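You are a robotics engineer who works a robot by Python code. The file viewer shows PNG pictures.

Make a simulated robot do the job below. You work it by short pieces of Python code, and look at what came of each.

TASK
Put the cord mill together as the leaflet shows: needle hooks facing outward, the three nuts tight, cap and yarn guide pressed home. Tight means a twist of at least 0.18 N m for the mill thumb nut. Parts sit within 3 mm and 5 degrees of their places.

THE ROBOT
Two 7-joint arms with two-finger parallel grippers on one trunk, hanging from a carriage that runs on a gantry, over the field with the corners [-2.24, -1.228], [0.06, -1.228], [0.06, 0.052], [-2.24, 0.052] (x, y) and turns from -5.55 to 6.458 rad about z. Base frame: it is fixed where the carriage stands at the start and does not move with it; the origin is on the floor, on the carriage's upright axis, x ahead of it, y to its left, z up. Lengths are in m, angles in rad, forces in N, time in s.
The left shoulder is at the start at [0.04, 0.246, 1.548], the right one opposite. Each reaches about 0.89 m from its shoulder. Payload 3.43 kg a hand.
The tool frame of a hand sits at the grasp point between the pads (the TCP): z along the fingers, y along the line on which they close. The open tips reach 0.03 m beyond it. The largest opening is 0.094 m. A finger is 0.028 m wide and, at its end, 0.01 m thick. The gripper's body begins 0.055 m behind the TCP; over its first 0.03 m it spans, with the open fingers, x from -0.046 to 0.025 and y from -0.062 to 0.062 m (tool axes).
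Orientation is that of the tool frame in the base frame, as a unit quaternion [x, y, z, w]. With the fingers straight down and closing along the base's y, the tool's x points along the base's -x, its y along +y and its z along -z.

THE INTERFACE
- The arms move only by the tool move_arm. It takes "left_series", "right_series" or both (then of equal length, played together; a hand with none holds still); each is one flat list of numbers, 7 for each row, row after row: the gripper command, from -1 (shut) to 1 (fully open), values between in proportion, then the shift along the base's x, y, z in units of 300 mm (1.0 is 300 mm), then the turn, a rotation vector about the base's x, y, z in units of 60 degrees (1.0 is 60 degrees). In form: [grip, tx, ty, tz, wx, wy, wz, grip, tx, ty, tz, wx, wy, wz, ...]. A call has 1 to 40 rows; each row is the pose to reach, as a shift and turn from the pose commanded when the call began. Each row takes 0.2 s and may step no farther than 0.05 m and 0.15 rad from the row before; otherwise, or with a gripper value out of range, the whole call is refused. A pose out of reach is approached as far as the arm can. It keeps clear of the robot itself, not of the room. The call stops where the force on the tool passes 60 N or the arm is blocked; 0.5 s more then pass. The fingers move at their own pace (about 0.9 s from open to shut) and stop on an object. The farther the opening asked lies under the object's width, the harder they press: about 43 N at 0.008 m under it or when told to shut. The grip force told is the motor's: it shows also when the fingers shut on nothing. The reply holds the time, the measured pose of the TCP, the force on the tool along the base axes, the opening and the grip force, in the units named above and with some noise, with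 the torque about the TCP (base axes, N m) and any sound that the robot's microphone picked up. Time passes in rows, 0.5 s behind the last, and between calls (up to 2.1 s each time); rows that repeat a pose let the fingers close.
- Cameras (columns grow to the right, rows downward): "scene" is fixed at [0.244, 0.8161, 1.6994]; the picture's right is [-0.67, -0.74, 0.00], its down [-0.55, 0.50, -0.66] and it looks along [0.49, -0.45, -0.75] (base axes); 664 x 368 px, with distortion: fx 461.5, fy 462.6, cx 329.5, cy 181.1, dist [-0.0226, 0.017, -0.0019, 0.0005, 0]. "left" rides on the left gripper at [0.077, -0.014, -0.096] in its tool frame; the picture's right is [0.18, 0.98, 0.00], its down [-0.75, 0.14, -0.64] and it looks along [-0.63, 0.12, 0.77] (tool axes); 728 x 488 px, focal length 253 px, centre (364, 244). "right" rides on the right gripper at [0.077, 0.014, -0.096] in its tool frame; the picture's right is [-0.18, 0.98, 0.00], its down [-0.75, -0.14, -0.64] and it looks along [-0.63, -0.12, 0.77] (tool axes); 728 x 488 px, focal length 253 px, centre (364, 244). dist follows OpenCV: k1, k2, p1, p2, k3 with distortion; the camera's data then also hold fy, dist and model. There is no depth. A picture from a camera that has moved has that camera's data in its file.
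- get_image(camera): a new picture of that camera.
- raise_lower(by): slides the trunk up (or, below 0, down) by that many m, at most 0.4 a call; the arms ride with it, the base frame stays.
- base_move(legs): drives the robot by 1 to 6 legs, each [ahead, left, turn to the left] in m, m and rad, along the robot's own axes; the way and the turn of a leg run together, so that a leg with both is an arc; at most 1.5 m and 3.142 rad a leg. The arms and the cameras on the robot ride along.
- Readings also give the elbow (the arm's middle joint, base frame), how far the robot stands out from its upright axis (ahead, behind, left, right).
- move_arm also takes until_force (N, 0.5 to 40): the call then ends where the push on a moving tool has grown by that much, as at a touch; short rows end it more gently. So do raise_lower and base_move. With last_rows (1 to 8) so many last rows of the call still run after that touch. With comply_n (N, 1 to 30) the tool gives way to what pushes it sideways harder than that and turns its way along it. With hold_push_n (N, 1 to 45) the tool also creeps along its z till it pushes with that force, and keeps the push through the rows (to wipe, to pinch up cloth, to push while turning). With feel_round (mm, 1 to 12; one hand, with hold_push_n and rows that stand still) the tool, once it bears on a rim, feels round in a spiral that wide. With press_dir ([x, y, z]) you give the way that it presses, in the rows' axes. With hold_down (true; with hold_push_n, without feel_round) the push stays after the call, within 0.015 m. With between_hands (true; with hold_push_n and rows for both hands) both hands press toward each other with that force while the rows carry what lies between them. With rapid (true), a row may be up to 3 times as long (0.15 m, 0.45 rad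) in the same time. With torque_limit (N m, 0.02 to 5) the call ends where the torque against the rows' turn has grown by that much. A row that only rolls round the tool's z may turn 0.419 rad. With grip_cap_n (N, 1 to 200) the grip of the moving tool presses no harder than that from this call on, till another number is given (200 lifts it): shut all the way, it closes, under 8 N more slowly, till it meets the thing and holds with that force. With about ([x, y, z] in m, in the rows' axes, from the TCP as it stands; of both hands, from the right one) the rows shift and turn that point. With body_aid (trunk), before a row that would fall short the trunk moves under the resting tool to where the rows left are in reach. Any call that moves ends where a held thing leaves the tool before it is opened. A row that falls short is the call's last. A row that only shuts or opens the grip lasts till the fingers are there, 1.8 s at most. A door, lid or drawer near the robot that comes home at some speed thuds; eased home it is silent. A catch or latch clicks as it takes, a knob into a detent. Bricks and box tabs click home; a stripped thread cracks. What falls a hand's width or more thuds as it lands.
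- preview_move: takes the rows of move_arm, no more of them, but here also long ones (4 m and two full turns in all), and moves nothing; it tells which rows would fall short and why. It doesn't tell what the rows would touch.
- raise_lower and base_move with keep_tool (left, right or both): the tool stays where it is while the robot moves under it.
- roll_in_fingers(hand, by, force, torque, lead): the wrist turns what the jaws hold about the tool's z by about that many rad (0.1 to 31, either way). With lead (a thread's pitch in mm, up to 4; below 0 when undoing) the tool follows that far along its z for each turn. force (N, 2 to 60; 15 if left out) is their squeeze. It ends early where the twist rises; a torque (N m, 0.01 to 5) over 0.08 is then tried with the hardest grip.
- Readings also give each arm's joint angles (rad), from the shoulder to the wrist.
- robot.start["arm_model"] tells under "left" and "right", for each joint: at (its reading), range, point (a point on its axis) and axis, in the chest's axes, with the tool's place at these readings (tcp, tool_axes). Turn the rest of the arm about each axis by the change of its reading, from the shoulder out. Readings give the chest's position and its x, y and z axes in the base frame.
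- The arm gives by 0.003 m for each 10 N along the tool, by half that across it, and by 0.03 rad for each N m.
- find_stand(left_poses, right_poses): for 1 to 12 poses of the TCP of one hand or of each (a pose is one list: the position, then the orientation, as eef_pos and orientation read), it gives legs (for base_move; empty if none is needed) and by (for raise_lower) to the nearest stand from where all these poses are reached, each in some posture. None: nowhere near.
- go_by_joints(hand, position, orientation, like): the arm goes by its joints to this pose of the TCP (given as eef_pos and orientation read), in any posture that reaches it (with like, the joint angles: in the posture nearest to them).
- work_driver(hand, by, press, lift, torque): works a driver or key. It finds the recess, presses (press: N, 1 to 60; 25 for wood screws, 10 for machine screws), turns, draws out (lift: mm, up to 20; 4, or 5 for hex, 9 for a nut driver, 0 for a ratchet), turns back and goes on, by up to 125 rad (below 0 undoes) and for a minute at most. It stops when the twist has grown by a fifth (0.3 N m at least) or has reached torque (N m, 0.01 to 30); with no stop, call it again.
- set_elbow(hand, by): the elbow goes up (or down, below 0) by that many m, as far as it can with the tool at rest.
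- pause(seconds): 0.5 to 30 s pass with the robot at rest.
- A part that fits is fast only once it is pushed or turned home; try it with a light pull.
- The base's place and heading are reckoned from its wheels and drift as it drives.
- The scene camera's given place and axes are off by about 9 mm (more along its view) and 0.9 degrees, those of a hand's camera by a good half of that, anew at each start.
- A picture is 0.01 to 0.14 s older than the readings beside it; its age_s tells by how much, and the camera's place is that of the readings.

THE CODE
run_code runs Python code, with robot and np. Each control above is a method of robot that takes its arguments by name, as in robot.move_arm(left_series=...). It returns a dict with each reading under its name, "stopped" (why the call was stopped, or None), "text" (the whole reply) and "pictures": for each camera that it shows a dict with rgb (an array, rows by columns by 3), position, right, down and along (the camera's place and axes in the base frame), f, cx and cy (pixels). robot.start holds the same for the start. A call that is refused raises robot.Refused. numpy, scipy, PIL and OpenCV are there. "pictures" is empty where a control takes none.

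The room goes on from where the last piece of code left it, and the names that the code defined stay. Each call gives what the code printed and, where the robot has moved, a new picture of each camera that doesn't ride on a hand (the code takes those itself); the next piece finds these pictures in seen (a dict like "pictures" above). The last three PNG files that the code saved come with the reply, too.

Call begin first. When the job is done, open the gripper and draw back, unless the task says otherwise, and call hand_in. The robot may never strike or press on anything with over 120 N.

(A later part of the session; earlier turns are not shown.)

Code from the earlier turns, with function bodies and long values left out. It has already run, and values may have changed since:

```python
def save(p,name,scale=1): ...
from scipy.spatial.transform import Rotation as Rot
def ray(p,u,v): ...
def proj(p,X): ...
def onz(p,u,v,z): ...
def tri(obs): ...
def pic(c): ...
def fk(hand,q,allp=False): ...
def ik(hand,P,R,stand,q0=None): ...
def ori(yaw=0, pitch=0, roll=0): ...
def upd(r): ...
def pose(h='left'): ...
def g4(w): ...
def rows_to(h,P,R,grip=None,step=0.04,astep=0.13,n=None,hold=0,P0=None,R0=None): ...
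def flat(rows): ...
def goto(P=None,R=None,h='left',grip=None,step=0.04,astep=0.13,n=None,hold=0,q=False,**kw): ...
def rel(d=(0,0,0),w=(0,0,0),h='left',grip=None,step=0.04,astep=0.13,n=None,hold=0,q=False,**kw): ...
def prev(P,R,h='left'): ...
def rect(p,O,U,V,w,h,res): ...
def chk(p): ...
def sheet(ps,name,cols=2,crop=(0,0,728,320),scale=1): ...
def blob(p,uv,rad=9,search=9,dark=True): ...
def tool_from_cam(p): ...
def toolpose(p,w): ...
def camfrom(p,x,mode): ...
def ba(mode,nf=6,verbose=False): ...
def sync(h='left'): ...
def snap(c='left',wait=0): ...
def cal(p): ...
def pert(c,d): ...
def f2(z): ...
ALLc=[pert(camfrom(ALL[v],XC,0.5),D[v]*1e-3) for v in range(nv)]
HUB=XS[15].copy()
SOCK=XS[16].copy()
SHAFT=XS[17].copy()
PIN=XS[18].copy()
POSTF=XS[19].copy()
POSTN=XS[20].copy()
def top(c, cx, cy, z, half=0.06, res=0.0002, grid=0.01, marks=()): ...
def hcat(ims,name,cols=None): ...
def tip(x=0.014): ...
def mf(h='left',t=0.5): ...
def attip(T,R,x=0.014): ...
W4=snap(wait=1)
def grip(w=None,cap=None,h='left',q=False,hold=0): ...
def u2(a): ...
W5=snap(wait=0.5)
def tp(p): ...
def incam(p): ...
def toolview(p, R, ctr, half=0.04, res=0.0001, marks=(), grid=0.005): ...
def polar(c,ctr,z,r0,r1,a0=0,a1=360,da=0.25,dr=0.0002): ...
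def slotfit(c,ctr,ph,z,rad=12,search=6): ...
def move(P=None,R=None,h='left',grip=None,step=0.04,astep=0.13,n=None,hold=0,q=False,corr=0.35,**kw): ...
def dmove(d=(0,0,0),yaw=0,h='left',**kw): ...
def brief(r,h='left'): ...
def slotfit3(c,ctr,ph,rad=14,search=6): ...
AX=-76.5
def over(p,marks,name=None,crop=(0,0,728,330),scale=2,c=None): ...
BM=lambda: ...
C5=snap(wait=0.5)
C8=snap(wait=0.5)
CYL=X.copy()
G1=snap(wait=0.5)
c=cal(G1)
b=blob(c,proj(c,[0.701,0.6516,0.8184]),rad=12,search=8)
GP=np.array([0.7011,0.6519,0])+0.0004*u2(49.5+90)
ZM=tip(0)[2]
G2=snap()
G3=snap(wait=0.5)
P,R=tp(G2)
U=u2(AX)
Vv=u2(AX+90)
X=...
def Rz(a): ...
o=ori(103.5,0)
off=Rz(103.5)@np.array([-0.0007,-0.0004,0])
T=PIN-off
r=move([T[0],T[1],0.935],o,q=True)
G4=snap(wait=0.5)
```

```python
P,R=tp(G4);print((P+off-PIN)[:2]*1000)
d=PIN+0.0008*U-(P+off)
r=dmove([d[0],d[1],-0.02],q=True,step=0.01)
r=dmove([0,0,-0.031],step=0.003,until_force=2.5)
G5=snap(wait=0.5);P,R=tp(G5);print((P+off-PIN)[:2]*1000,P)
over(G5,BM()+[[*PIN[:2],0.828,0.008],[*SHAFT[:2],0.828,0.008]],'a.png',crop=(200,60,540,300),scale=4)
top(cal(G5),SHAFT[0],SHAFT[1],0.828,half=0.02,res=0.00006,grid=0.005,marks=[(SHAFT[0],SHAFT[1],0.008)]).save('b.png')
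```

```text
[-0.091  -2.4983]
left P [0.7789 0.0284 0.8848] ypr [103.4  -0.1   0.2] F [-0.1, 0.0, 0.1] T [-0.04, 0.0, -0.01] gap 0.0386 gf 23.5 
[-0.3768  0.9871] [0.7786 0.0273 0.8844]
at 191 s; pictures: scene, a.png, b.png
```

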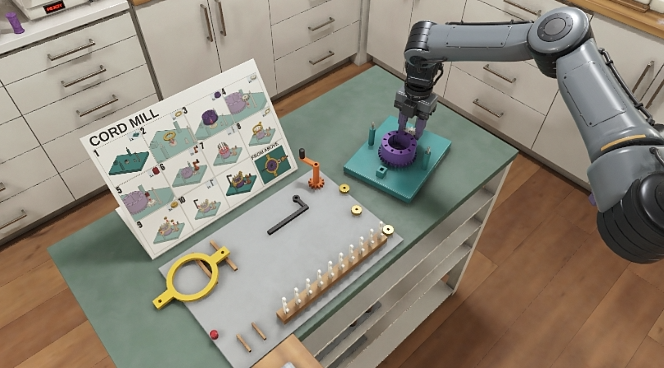

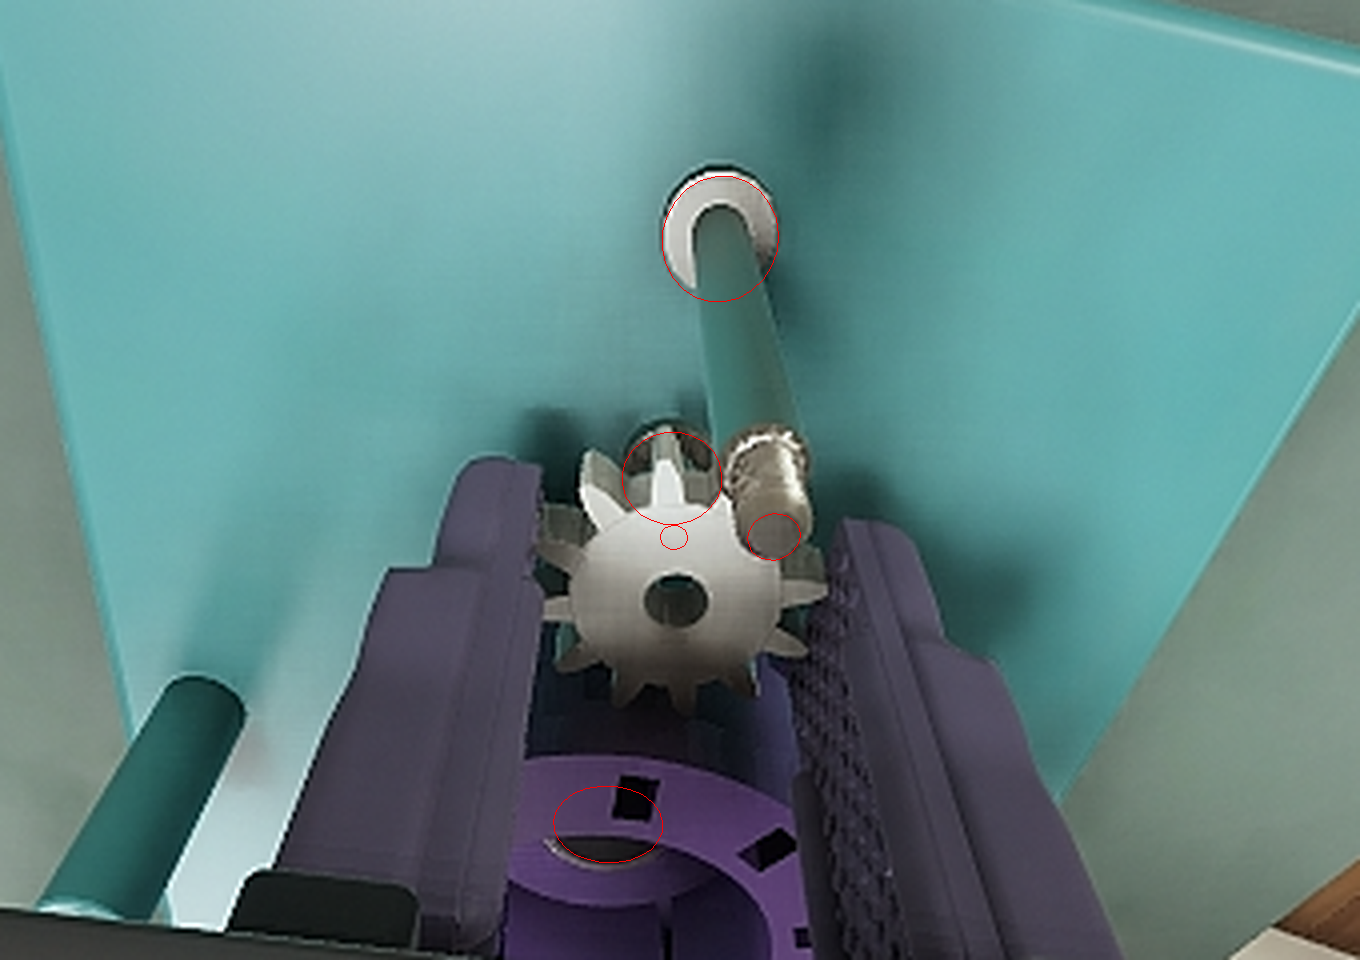

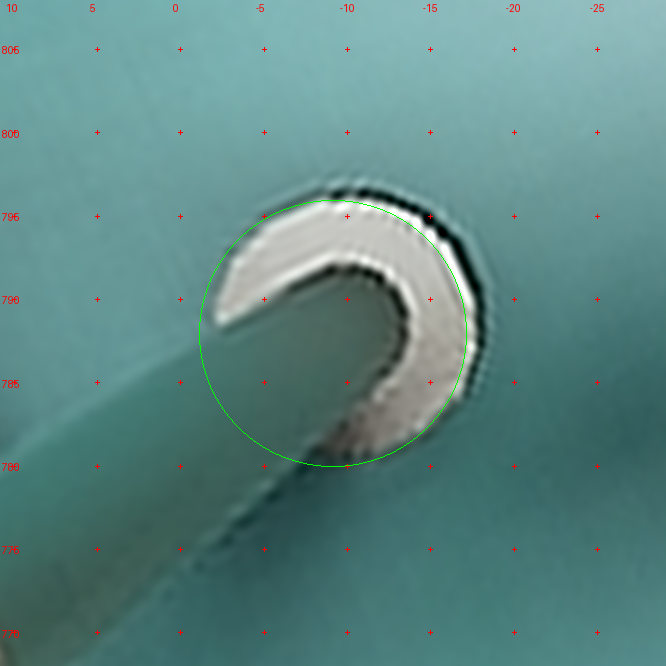

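```python
r=dmove([0.0006,-0.0015,0],q=True)
r=dmove([0,0,-0.028],step=0.0015,until_force=3);print(mf())
G6=snap();over(G6,BM(),'a.png',crop=(200,60,540,300),scale=4)
```

```text
left P [0.7795 0.0268 0.861 ] ypr [103.4  -0.1   0.2] F [-0.8, -0.3, 0.9] T [-0.02, -0.01, -0.03] gap 0.0386 gf 23.1 STOP stopped in row 19 (left hand): the force on the tool changed by as much as was asked; the commanded pose now l
[0.2  0.14 0.21]
at 196 s; pictures: scene, a.png
```

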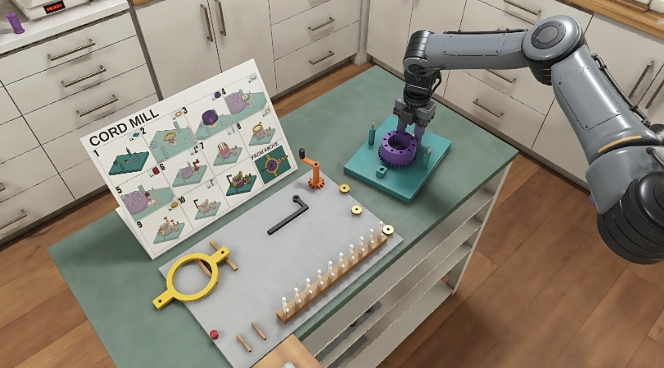

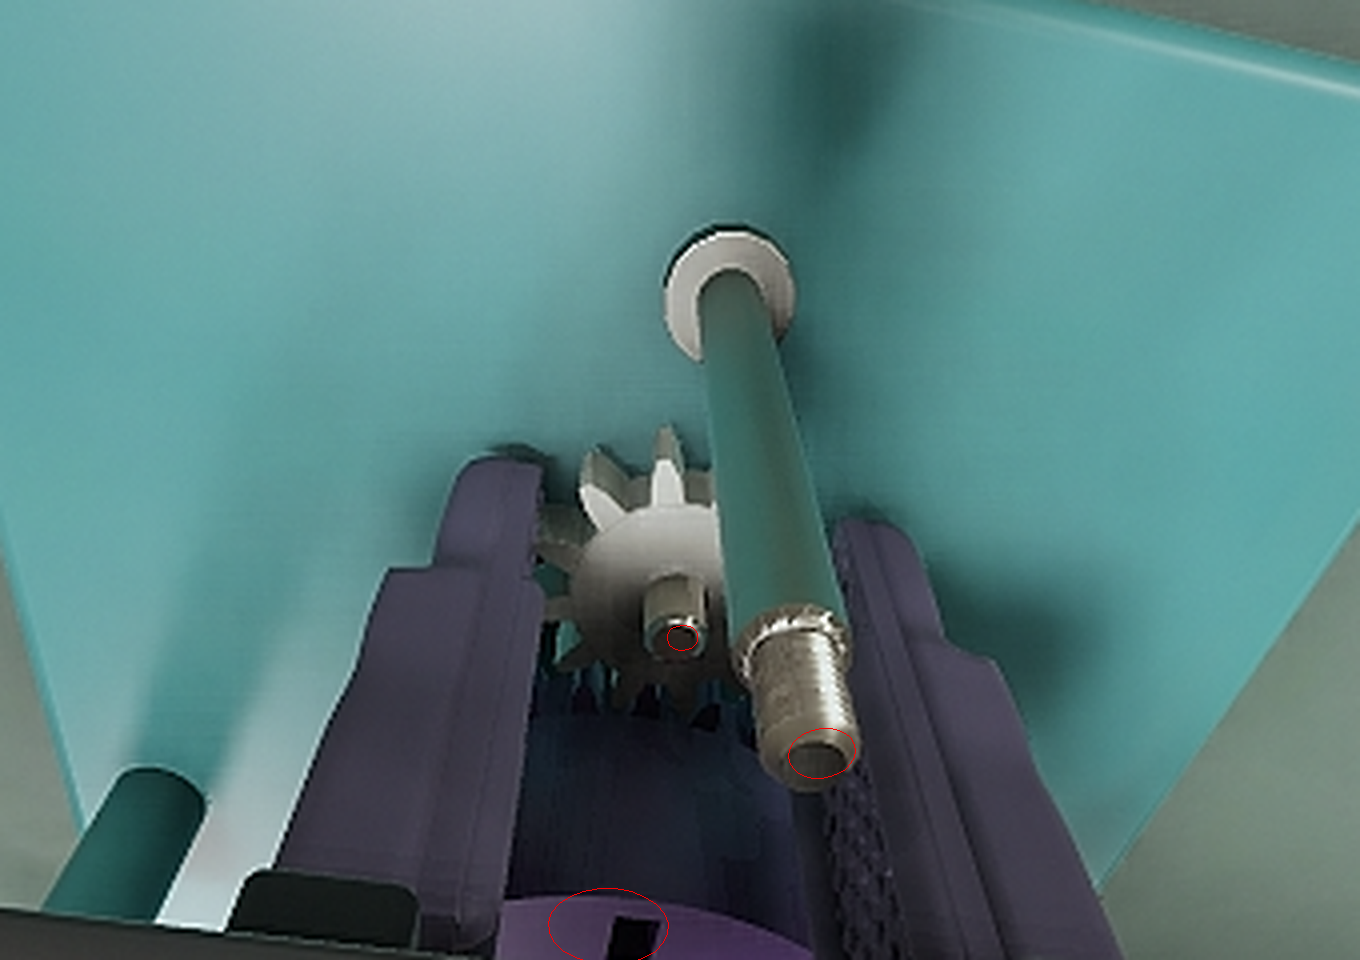

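```python
r=grip(0.05,cap=200,q=True)
r=dmove([0,0,0.07],step=0.01,q=True)
G7=snap(wait=0.5);c=cal(G7)
top(c,PIN[0],PIN[1],0.838,half=0.04,res=0.0001,grid=0.005,marks=[(PIN[0],PIN[1],0.004)]).save('a.png')
r=dmove([0,0,0.05],q=True)
o=ori(48,0)
r=move([0.68,0.60,0.97],o,grip=g4(0.034),q=True)
prev([0.6745,0.7195,0.84],o)
print(tri([(cal(W4),636/2,250/2),(cal(W5),628/2,153/2),(ALLc[2],912/2,184/2)]))
hcat([top(cal(W4),0.675,0.72,0.826,half=0.02,res=0.00007,grid=0.005),top(cal(W5),0.675,0.72,0.826,half=0.02,res=0.00007,grid=0.005)],'b.png')
```

```text
every row is in reach
(array([0.6766, 0.7192, 0.8217]), [0.0013, 0.0012, 0.0006])
at 204 s; pictures: scene, a.png, b.png
```

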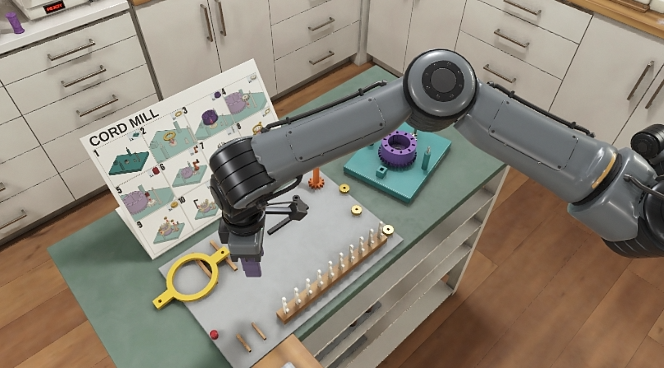

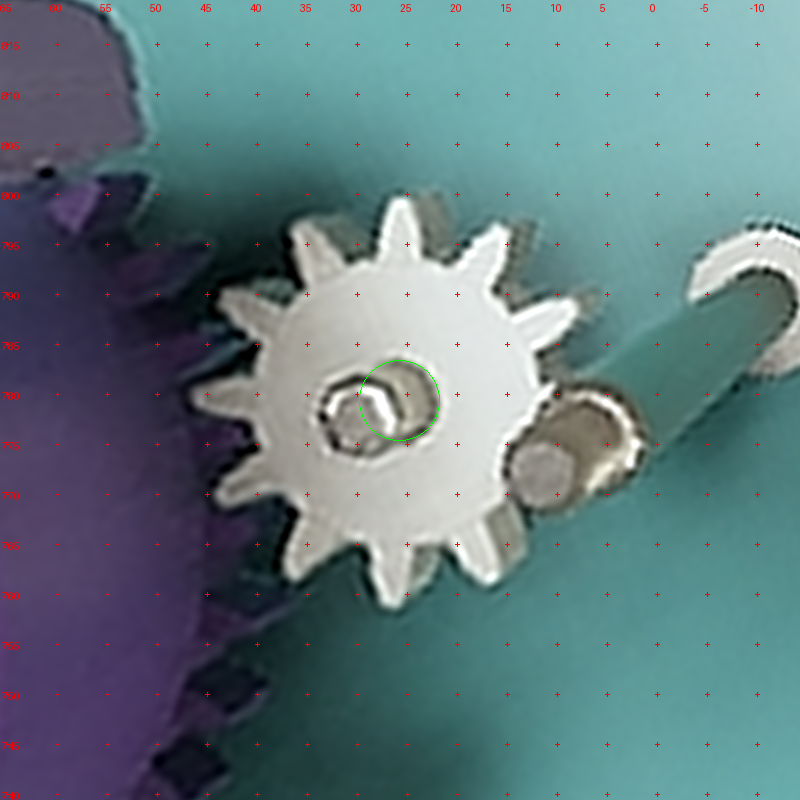

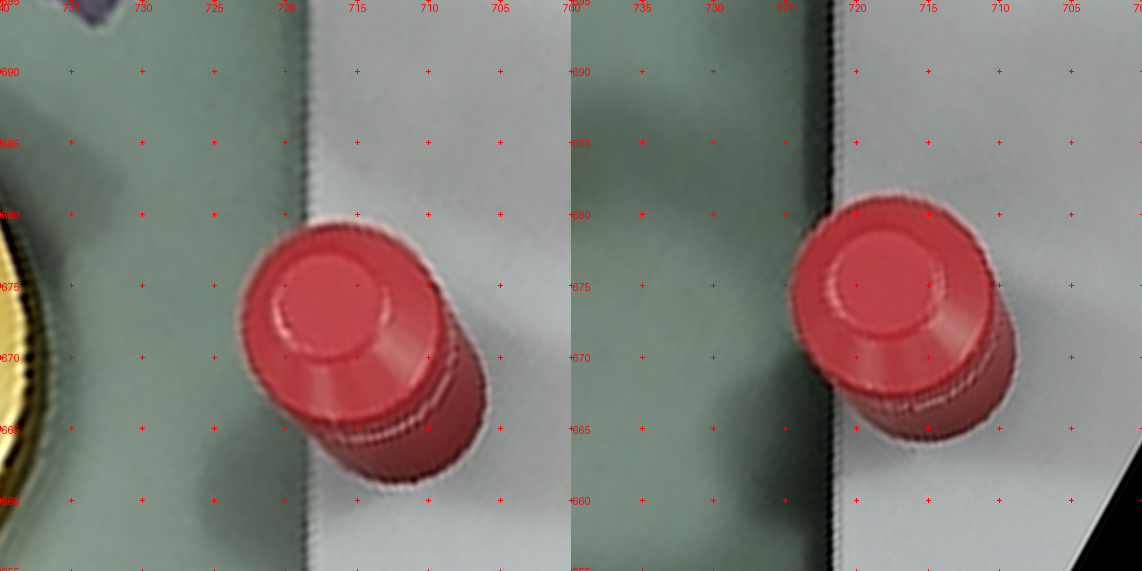

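```python
r=move([0.6766,0.7192,0.875],o);print(r['left_joint angles'])
K1=snap(wait=0.5)
r=move([0.6766,0.7192,0.858],o,q=True)
K2=snap(wait=0.5)
hcat([top(cal(k),0.6766,0.7192,0.8217,half=0.02,res=0.00007,grid=0.005,marks=[(0.6766,0.7192,0.004)]) for k in (K1,K2)],'b.png');save(K2,'left.png',2);print(tp(K1)[0],tp(K2)[0])
```

```text
left P [0.6744 0.718  0.8759] ypr [48.1  0.  -0.3] F [0.1, -0.3, -0.2] T [0.01, 0.01, 0.0] gap 0.0336 gf 0.0 
[2.068, 1.398, 2.241, 0.518, 0.813, 0.986, -2.431]
[0.6739 0.7196 0.8759] [0.6757 0.7189 0.8566]
at 207 s; pictures: scene, b.png, left.png
```

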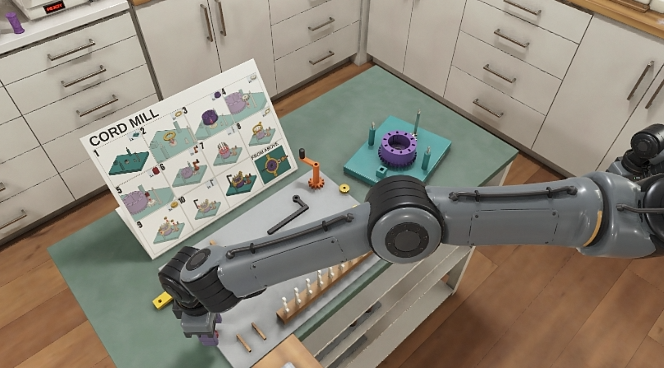

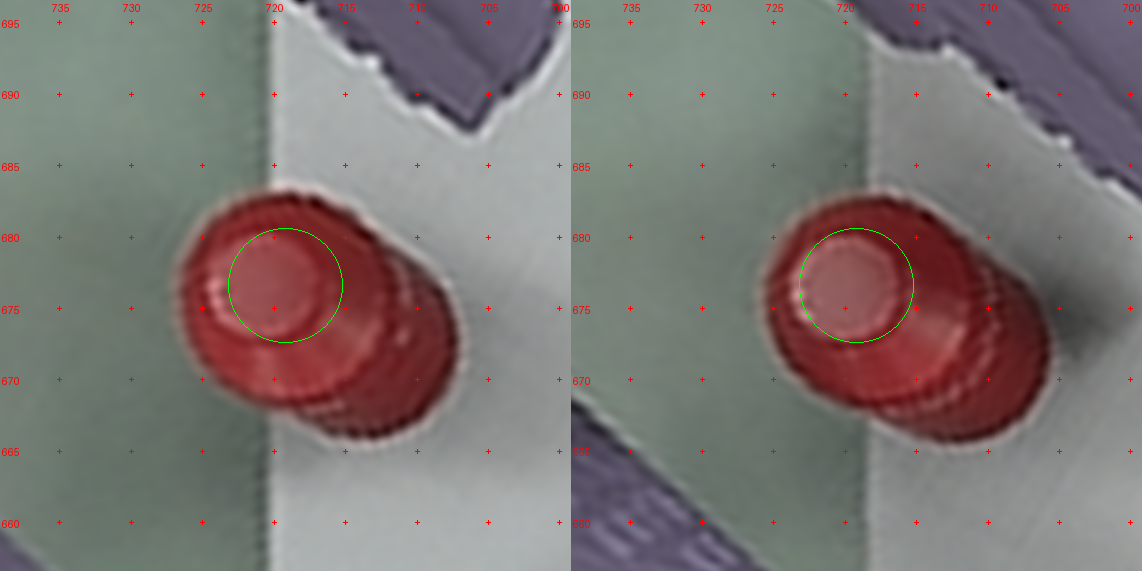

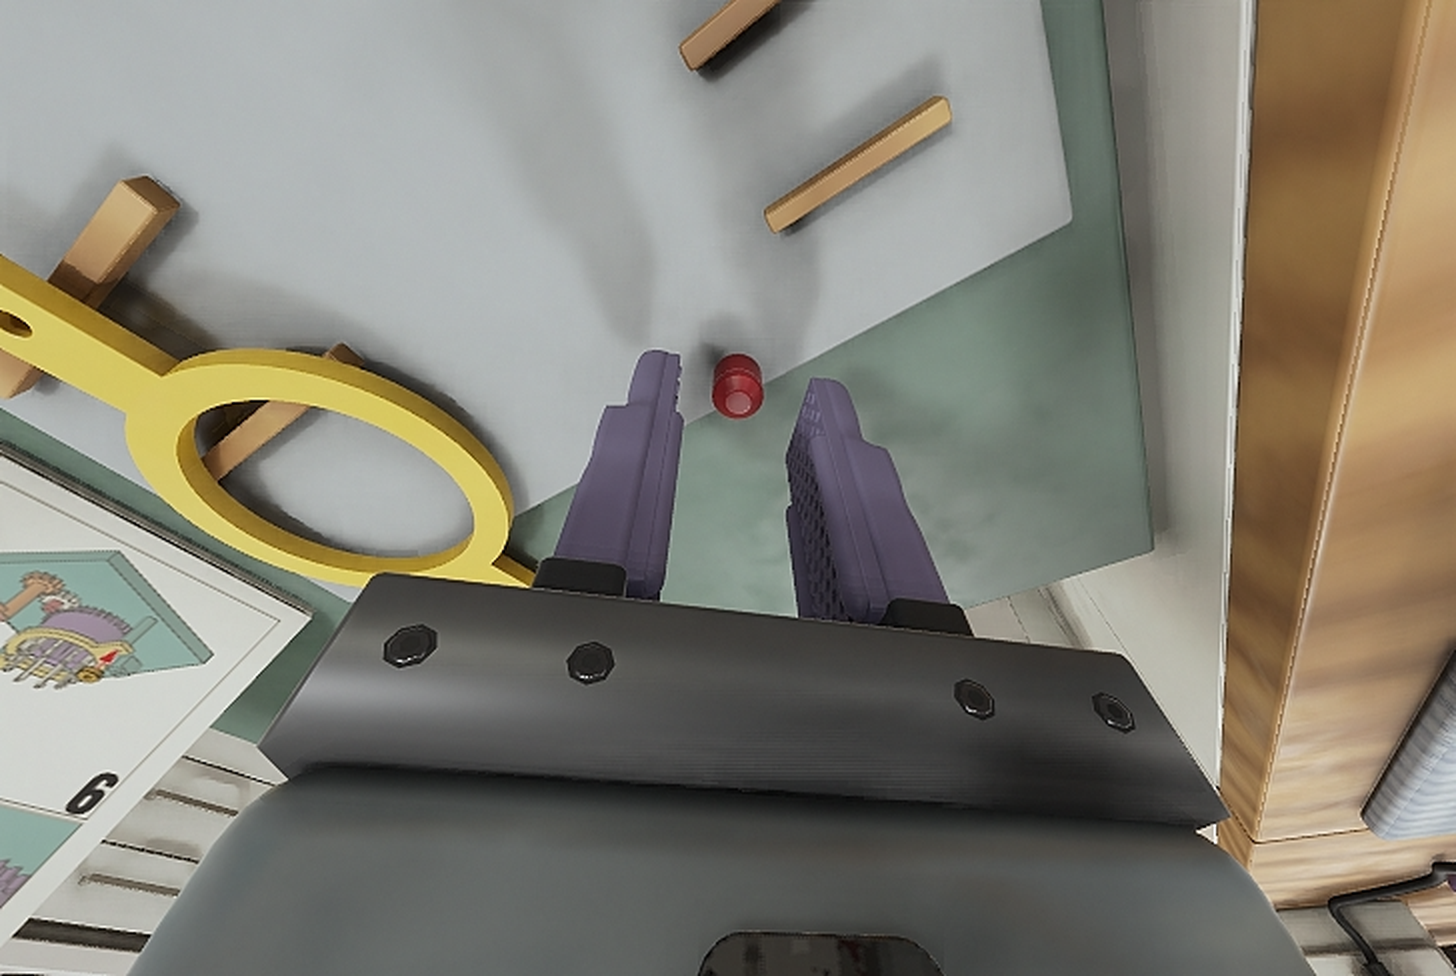

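```python
d=0.0004*u2(48+90)
r=dmove([d[0],d[1],-0.0162],step=0.003,until_force=3)
r=grip(None,cap=35);print(mf());K3=snap();Pk=tp(K3)[0];print(Pk)
r=dmove([0,0,0.03],step=0.01,q=True);K4=snap(wait=0.5)
hcat([toolview(K4,ori(0,0),[0,0,z-Pk[2]],half=0.02,res=0.00007,marks=[(0,0,0.0074)]) for z in (0.8217,0.8082)],'a.png')
```

```text
left P [0.6747 0.7206 0.8391] ypr [48.2  0.1 -0.3] F [0.9, -0.4, 0.1] T [-0.04, 0.01, 0.0] gap 0.0336 gf 0.0 
left P [0.6746 0.7207 0.8391] ypr [48.2  0.1 -0.3] F [0.5, 0.5, 0.5] T [0.01, 0.01, -0.02] gap 0.0144 gf 32.8 
[-0.18 -0.12  0.03]
[0.6748 0.7205 0.8403]
at 212 s; pictures: scene, a.png
```

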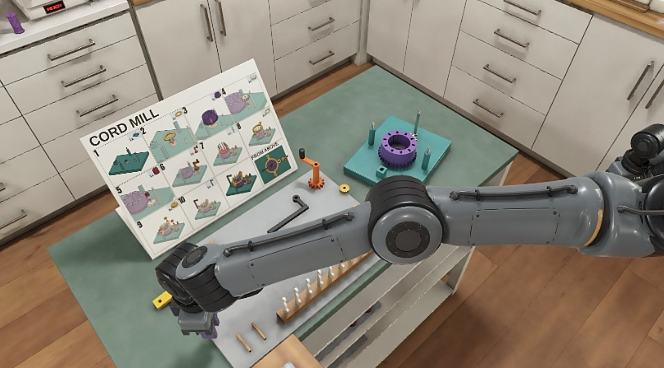

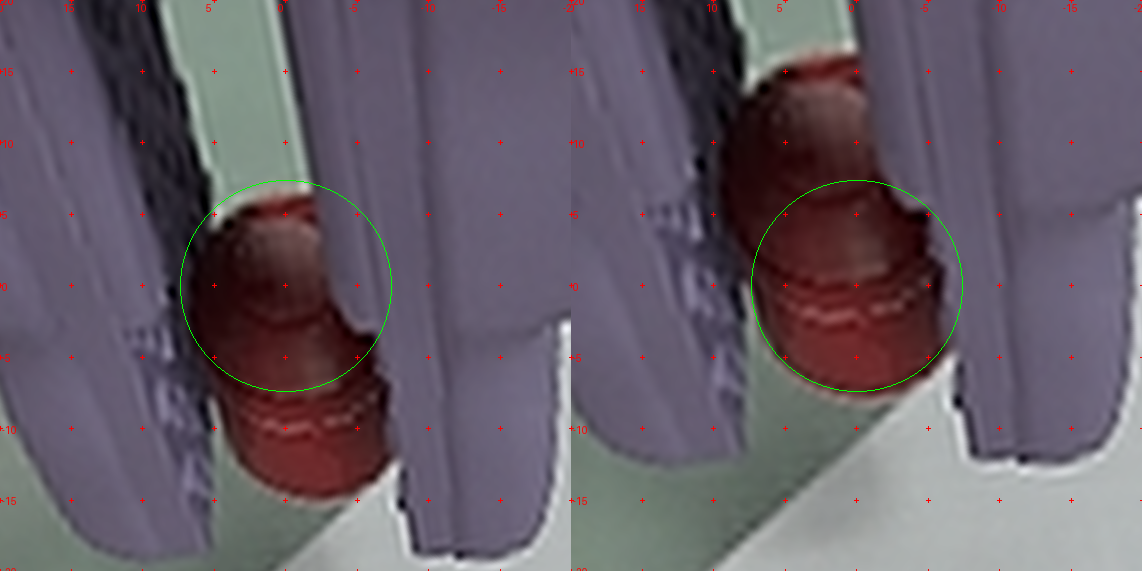

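```python
r=move([0.68,0.62,0.96],None,q=True)
o=ori(103.5,0)
off=Rz(103.5)@np.array([-0.0005,-0.0004,0])
PIN[2]=0.848
T=PIN-off
r=move([T[0],T[1],0.97],o,step=0.03,q=True)
r=move([T[0],T[1],0.93],o,q=True,step=0.02)
r=move([T[0],T[1],0.905],o,q=True,step=0.01)
K5=snap(wait=0.5);P,R=tp(K5);print((P+off-PIN)[:2]*1000,P)
hcat([top(cal(K5),PIN[0],PIN[1],0.838,half=0.025,res=0.00007,grid=0.005,marks=[(PIN[0],PIN[1],0.004),(PIN[0],PIN[1],0.0207)]),top(cal(K5),SHAFT[0],SHAFT[1],0.828,half=0.025,res=0.00007,grid=0.005,marks=[(SHAFT[0],SHAFT[1],0.008)])],'a.png')
```

```text
[0.706 1.183] [0.7797 0.0273 0.9049]
at 220 s; pictures: scene, a.png
```

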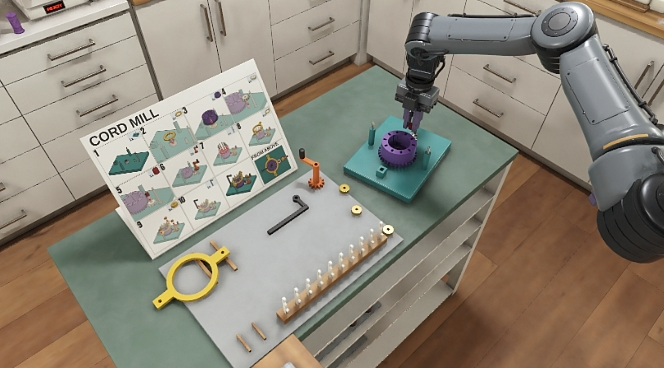

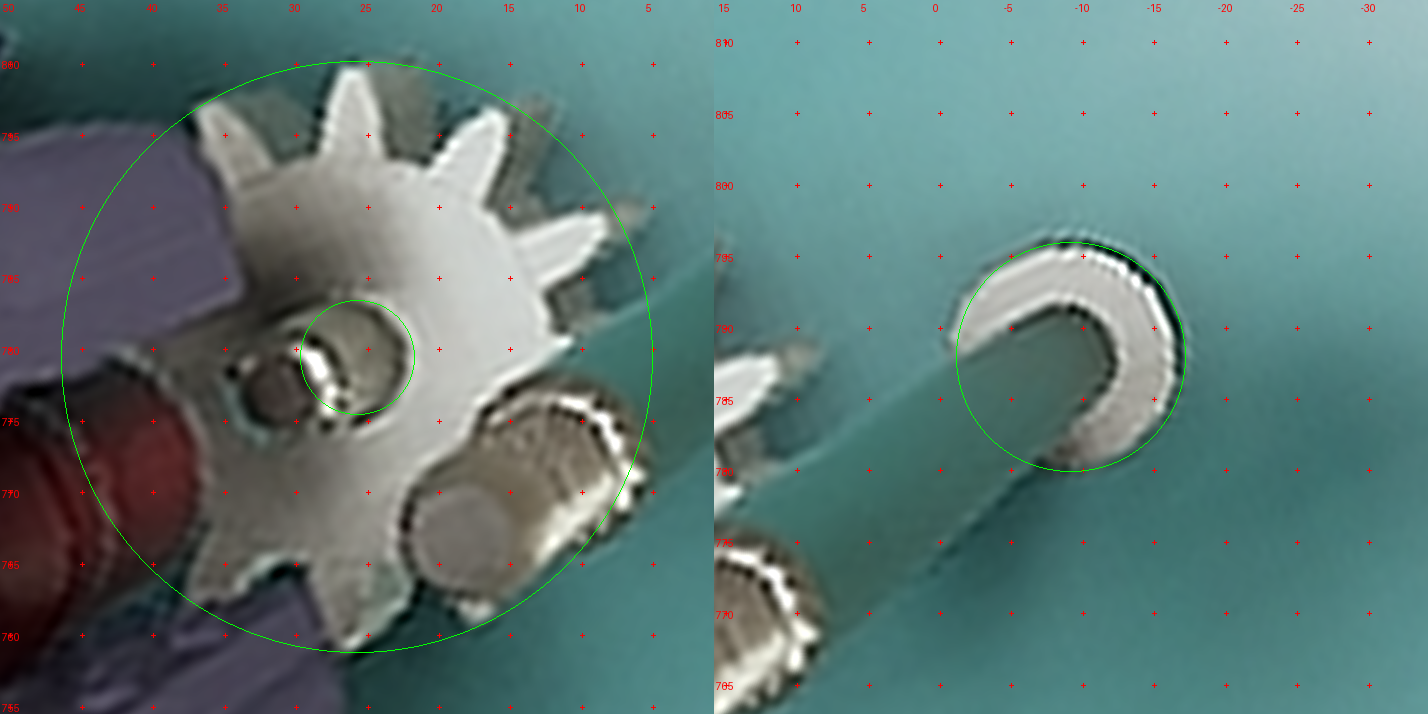

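```python
r=dmove([-0.0011,-0.0006,-0.022],step=0.004,until_force=3)
K6=snap(wait=0.5);P,R=tp(K6);print((P+off-PIN)[:2]*1000,P)
hcat([top(cal(K6),PIN[0],PIN[1],0.838,half=0.025,res=0.00007,grid=0.005,marks=[(PIN[0],PIN[1],0.004),(PIN[0],PIN[1],0.0207)]),top(cal(K6),SHAFT[0],SHAFT[1],0.828,half=0.025,res=0.00007,grid=0.005,marks=[(SHAFT[0],SHAFT[1],0.008)])],'a.png')
```

```text
left P [0.7785 0.0263 0.8831] ypr [103.6   0.1   0.1] F [0.8, 0.2, -0.6] T [0.03, -0.01, 0.01] gap 0.0143 gf 33.0 
[-0.1481 -0.5396] [0.7788 0.0256 0.8832]
at 223 s; pictures: scene, a.png
```

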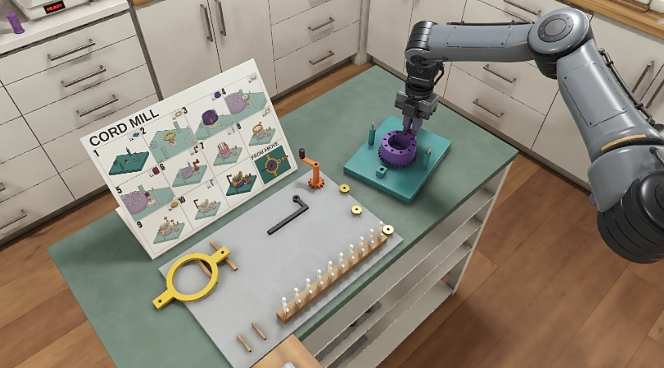

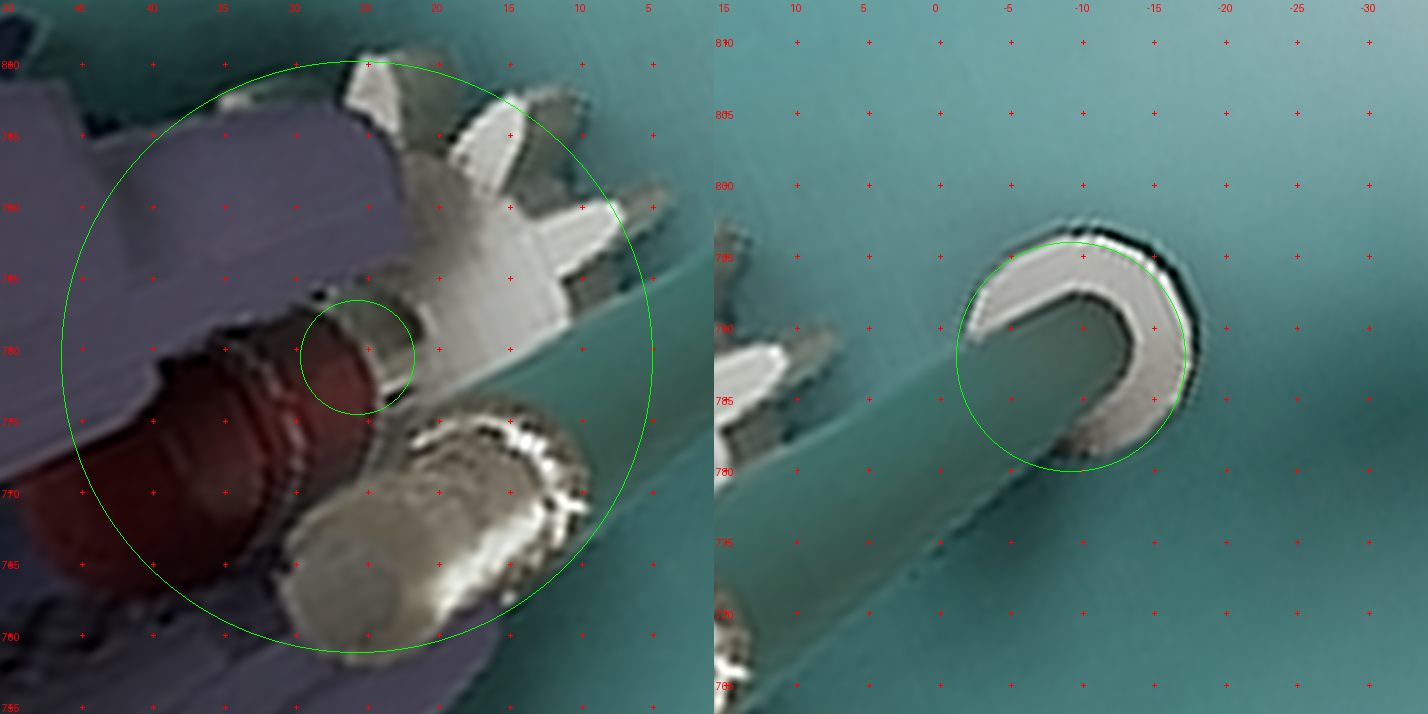

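```python
r=dmove([0.0005,0,0],q=True)
r=dmove([0,0,-0.014],step=0.001,until_force=5);print(mf())
K7=snap();over(K7,BM(),'a.png',crop=(280,120,460,260),scale=6)
```

```text
left P [0.7793 0.0262 0.8695] ypr [103.5   0.1   0.1] F [-0.5, 0.3, 2.0] T [0.07, 0.01, -0.03] gap 0.0143 gf 32.8 
[-0.2   1.06  2.23]
at 227 s; pictures: scene, a.png
```

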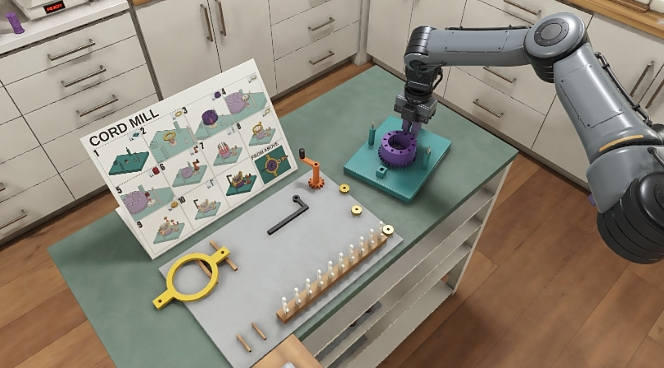

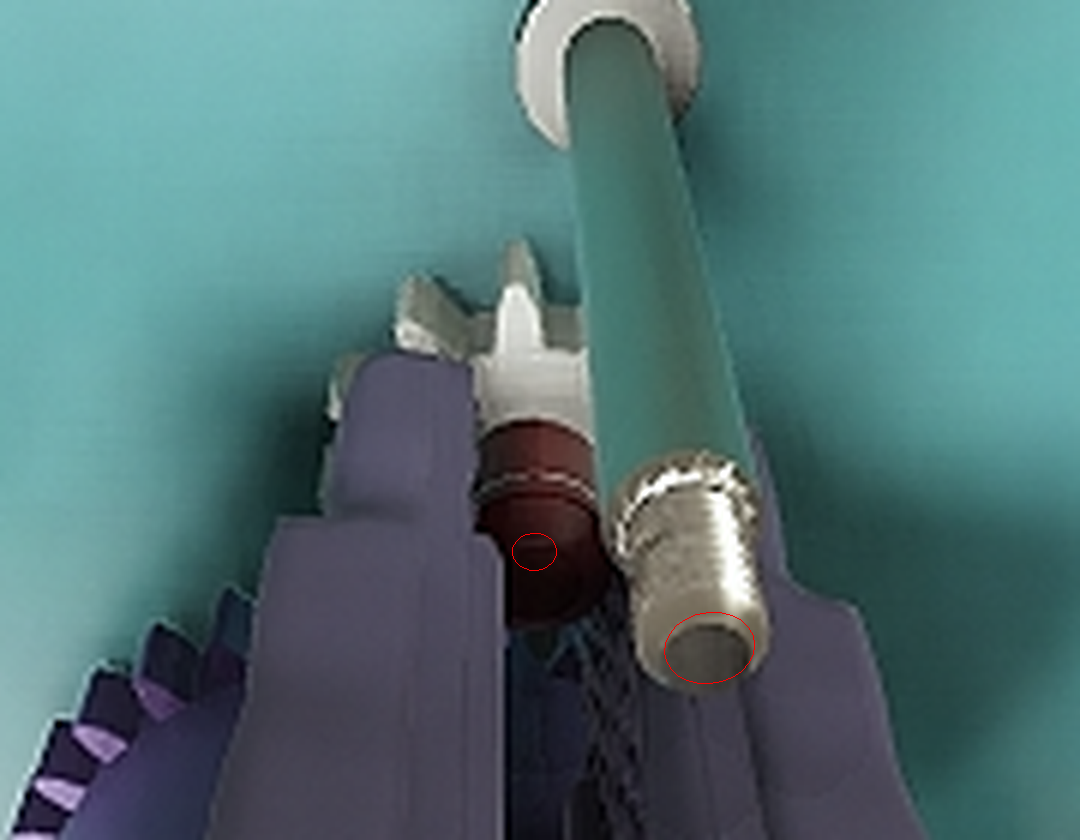

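```python
r=dmove([0,0.0002,-0.009],step=0.0007,until_force=25);print(r['text'][-500:]);print(mf())
K8=snap();over(K8,BM(),'a.png',crop=(280,120,460,260),scale=6)
```

```text
left P [0.7795 0.0262 0.8695] ypr [103.3   0.1   0.1] F [-6.6, 1.6, 22.1] T [0.04, 0.18, -0.01] gap 0.0143 gf 32.9 
    heard: snap
ight_finger_gap: 0.0939
right_gripper_force: 0.0
right_joint angles: [-0.009, -0.072, -0.194, 1.899, -0.22, -1.911, 0.4]
right_elbow: [-0.0047, -0.165, 0.8574]
left joints allow a turn about the tool's z of: [2.967, -3.491]
trunk travel left (down, up): [-0.427, 0.354]
robot x, y, heading: [0.0558, 0.0479, -0.604]
stands out: [0.699, 0.094, 0.465, 0.307]
chest position: [0.0602, 0.0498, 1.1932]
chest axes: [[0.8232, -0.5677, 0.0006], [0.5677, 0.8232, 0.0008], [-0.0009, -0.0003, 1.0]]
heard: snap
[-5.74  2.25 21.74]
at 230 s; pictures: scene, a.png
```

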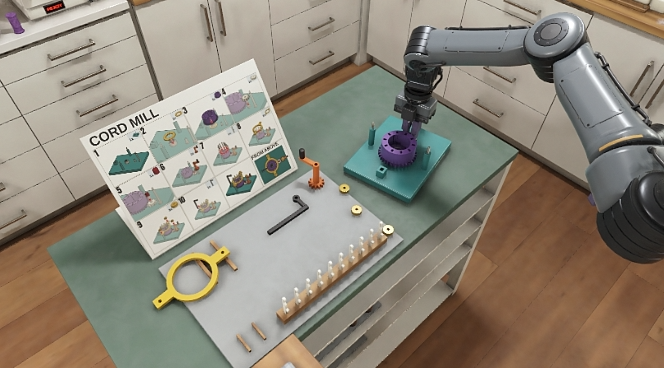

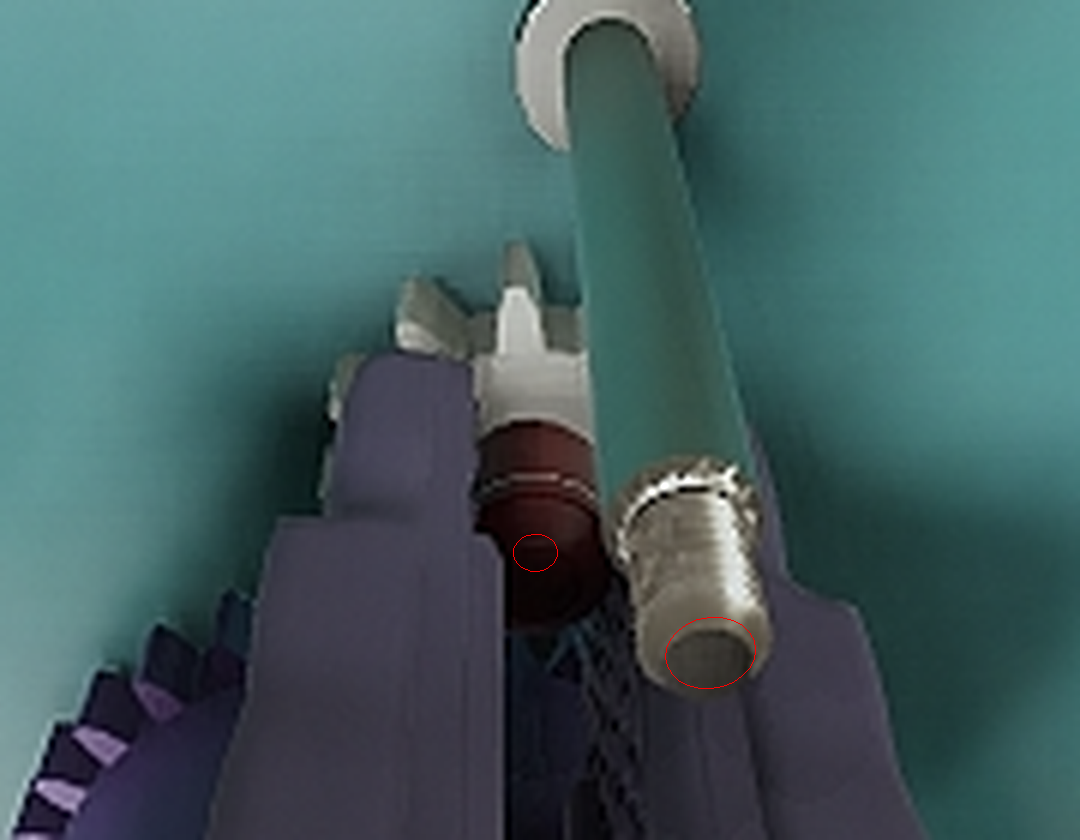

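```python
r=dmove([0,0,0.0083],step=0.002);print(mf())
r=dmove([0,0,0.0013],step=0.0007);print(mf())
r=dmove([0,0,-0.0011],q=True);print(mf())
r=grip(0.03,cap=200,q=True)
r=dmove([0,0,0.06],step=0.01,q=True);sync()
K9=snap(wait=0.5);over(K9,BM(),'a.png',crop=(240,60,500,280),scale=4)
r=dmove([0,0,0.06],q=True)
print('crank top',tri([(ALLc[6],821-728,428-320),(ALLc[11],1389-728,180),(ALLc[19],1289-728,586-320),(cal(C5),1265/2,339/2),(cal(C8),1421/2,419/2)]))
o=ori(0,0)
r=move([0.82,0.30,0.99],ori(20,0),grip=g4(0.04))
CR1=snap(wait=0.5);save(CR1,'left.png',2)
```

```text
left P [0.7796 0.0265 0.87  ] ypr [103.6   0.2  -0. ] F [0.3, 2.7, 4.1] T [0.05, 0.05, 0.01] gap 0.0143 gf 32.5 
[0.43 1.92 3.95]
left P [0.7796 0.0265 0.87  ] ypr [103.6   0.2  -0. ] F [0.8, 1.4, 2.2] T [0.06, 0.04, -0.02] gap 0.0143 gf 32.6 
[1.38 1.44 2.03]
[1.16 2.47 2.25]
crank top (array([0.8438, 0.3061, 0.8794]), [0.0007, 0.0009, 0.002, 0.0009, 0.0008])
left P [0.8218 0.3002 0.9923] ypr [20.  -0.  -0.1] F [-0.6, 0.4, -0.2] T [0.01, -0.01, -0.02] gap 0.0398 gf 0.0
at 242 s; pictures: scene, a.png, left.png
```

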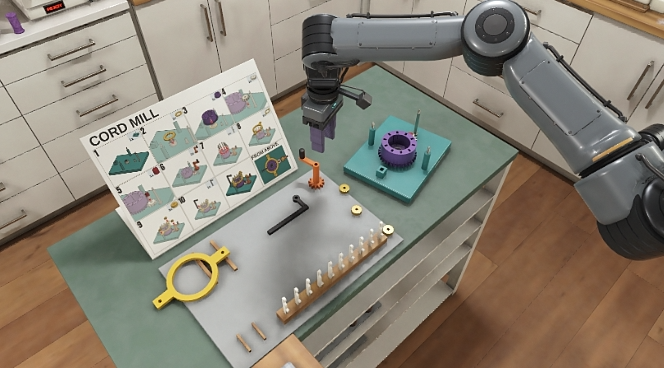

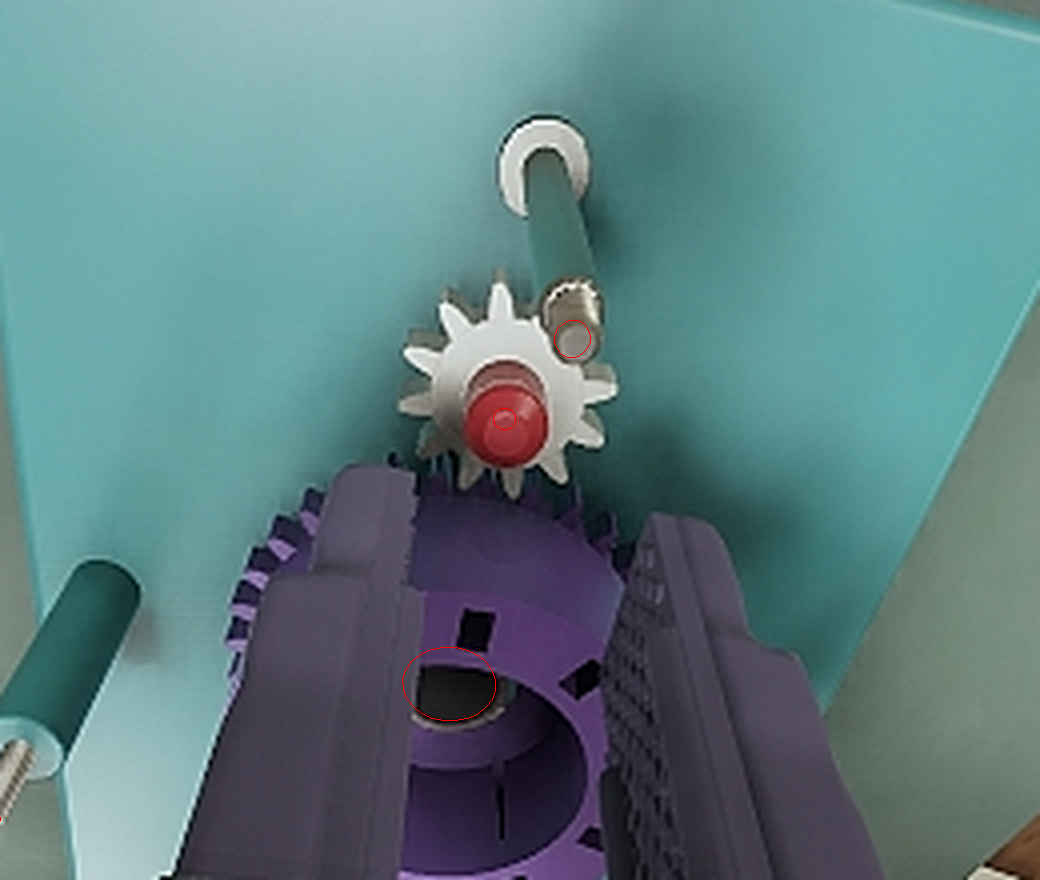

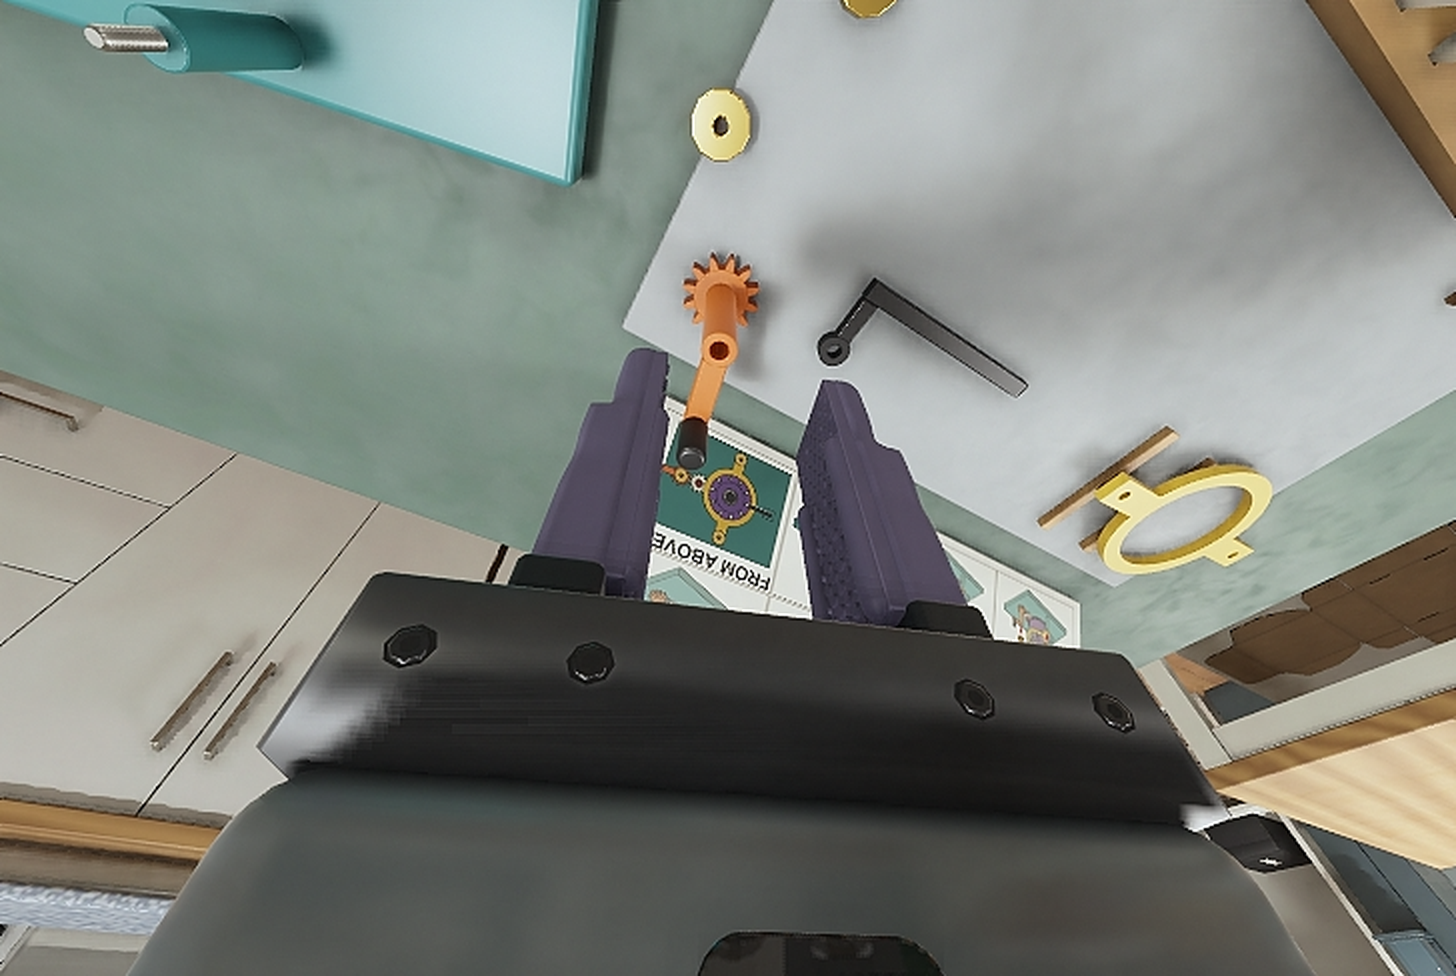

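```python
CT=np.array([0.8438,0.3061,0.8794])
r=move([0.835,0.30,0.97],ori(100,0),q=True);CR2=snap(wait=0.5)
r=move([0.8438,0.3061,0.95],ori(185,0));print(r['left_joint angles'])
CR3=snap(wait=0.5)
hcat([top(cal(k),0.865,0.308,0.8794,half=0.04,res=0.00017,grid=0.01,marks=[(CT[0],CT[1],0.008)]) for k in (CR1,CR2,CR3)]+[top(cal(k),0.844,0.306,0.818,half=0.04,res=0.00017,grid=0.01,marks=[(CT[0],CT[1],0.0207)]) for k in (CR1,CR2,CR3)],'a.png',3)
save(CR3,'left.png',2)
```

```text
left P [0.8426 0.3061 0.9487] ypr [-174.8    0.1   -0.3] F [-0.6, 1.0, 0.5] T [0.0, 0.0, -0.02] gap 0.0398 gf 0.2 
[2.091, 0.501, 2.421, 1.101, 0.637, 0.859, 0.429]
at 249 s; pictures: scene, a.png, left.png
```

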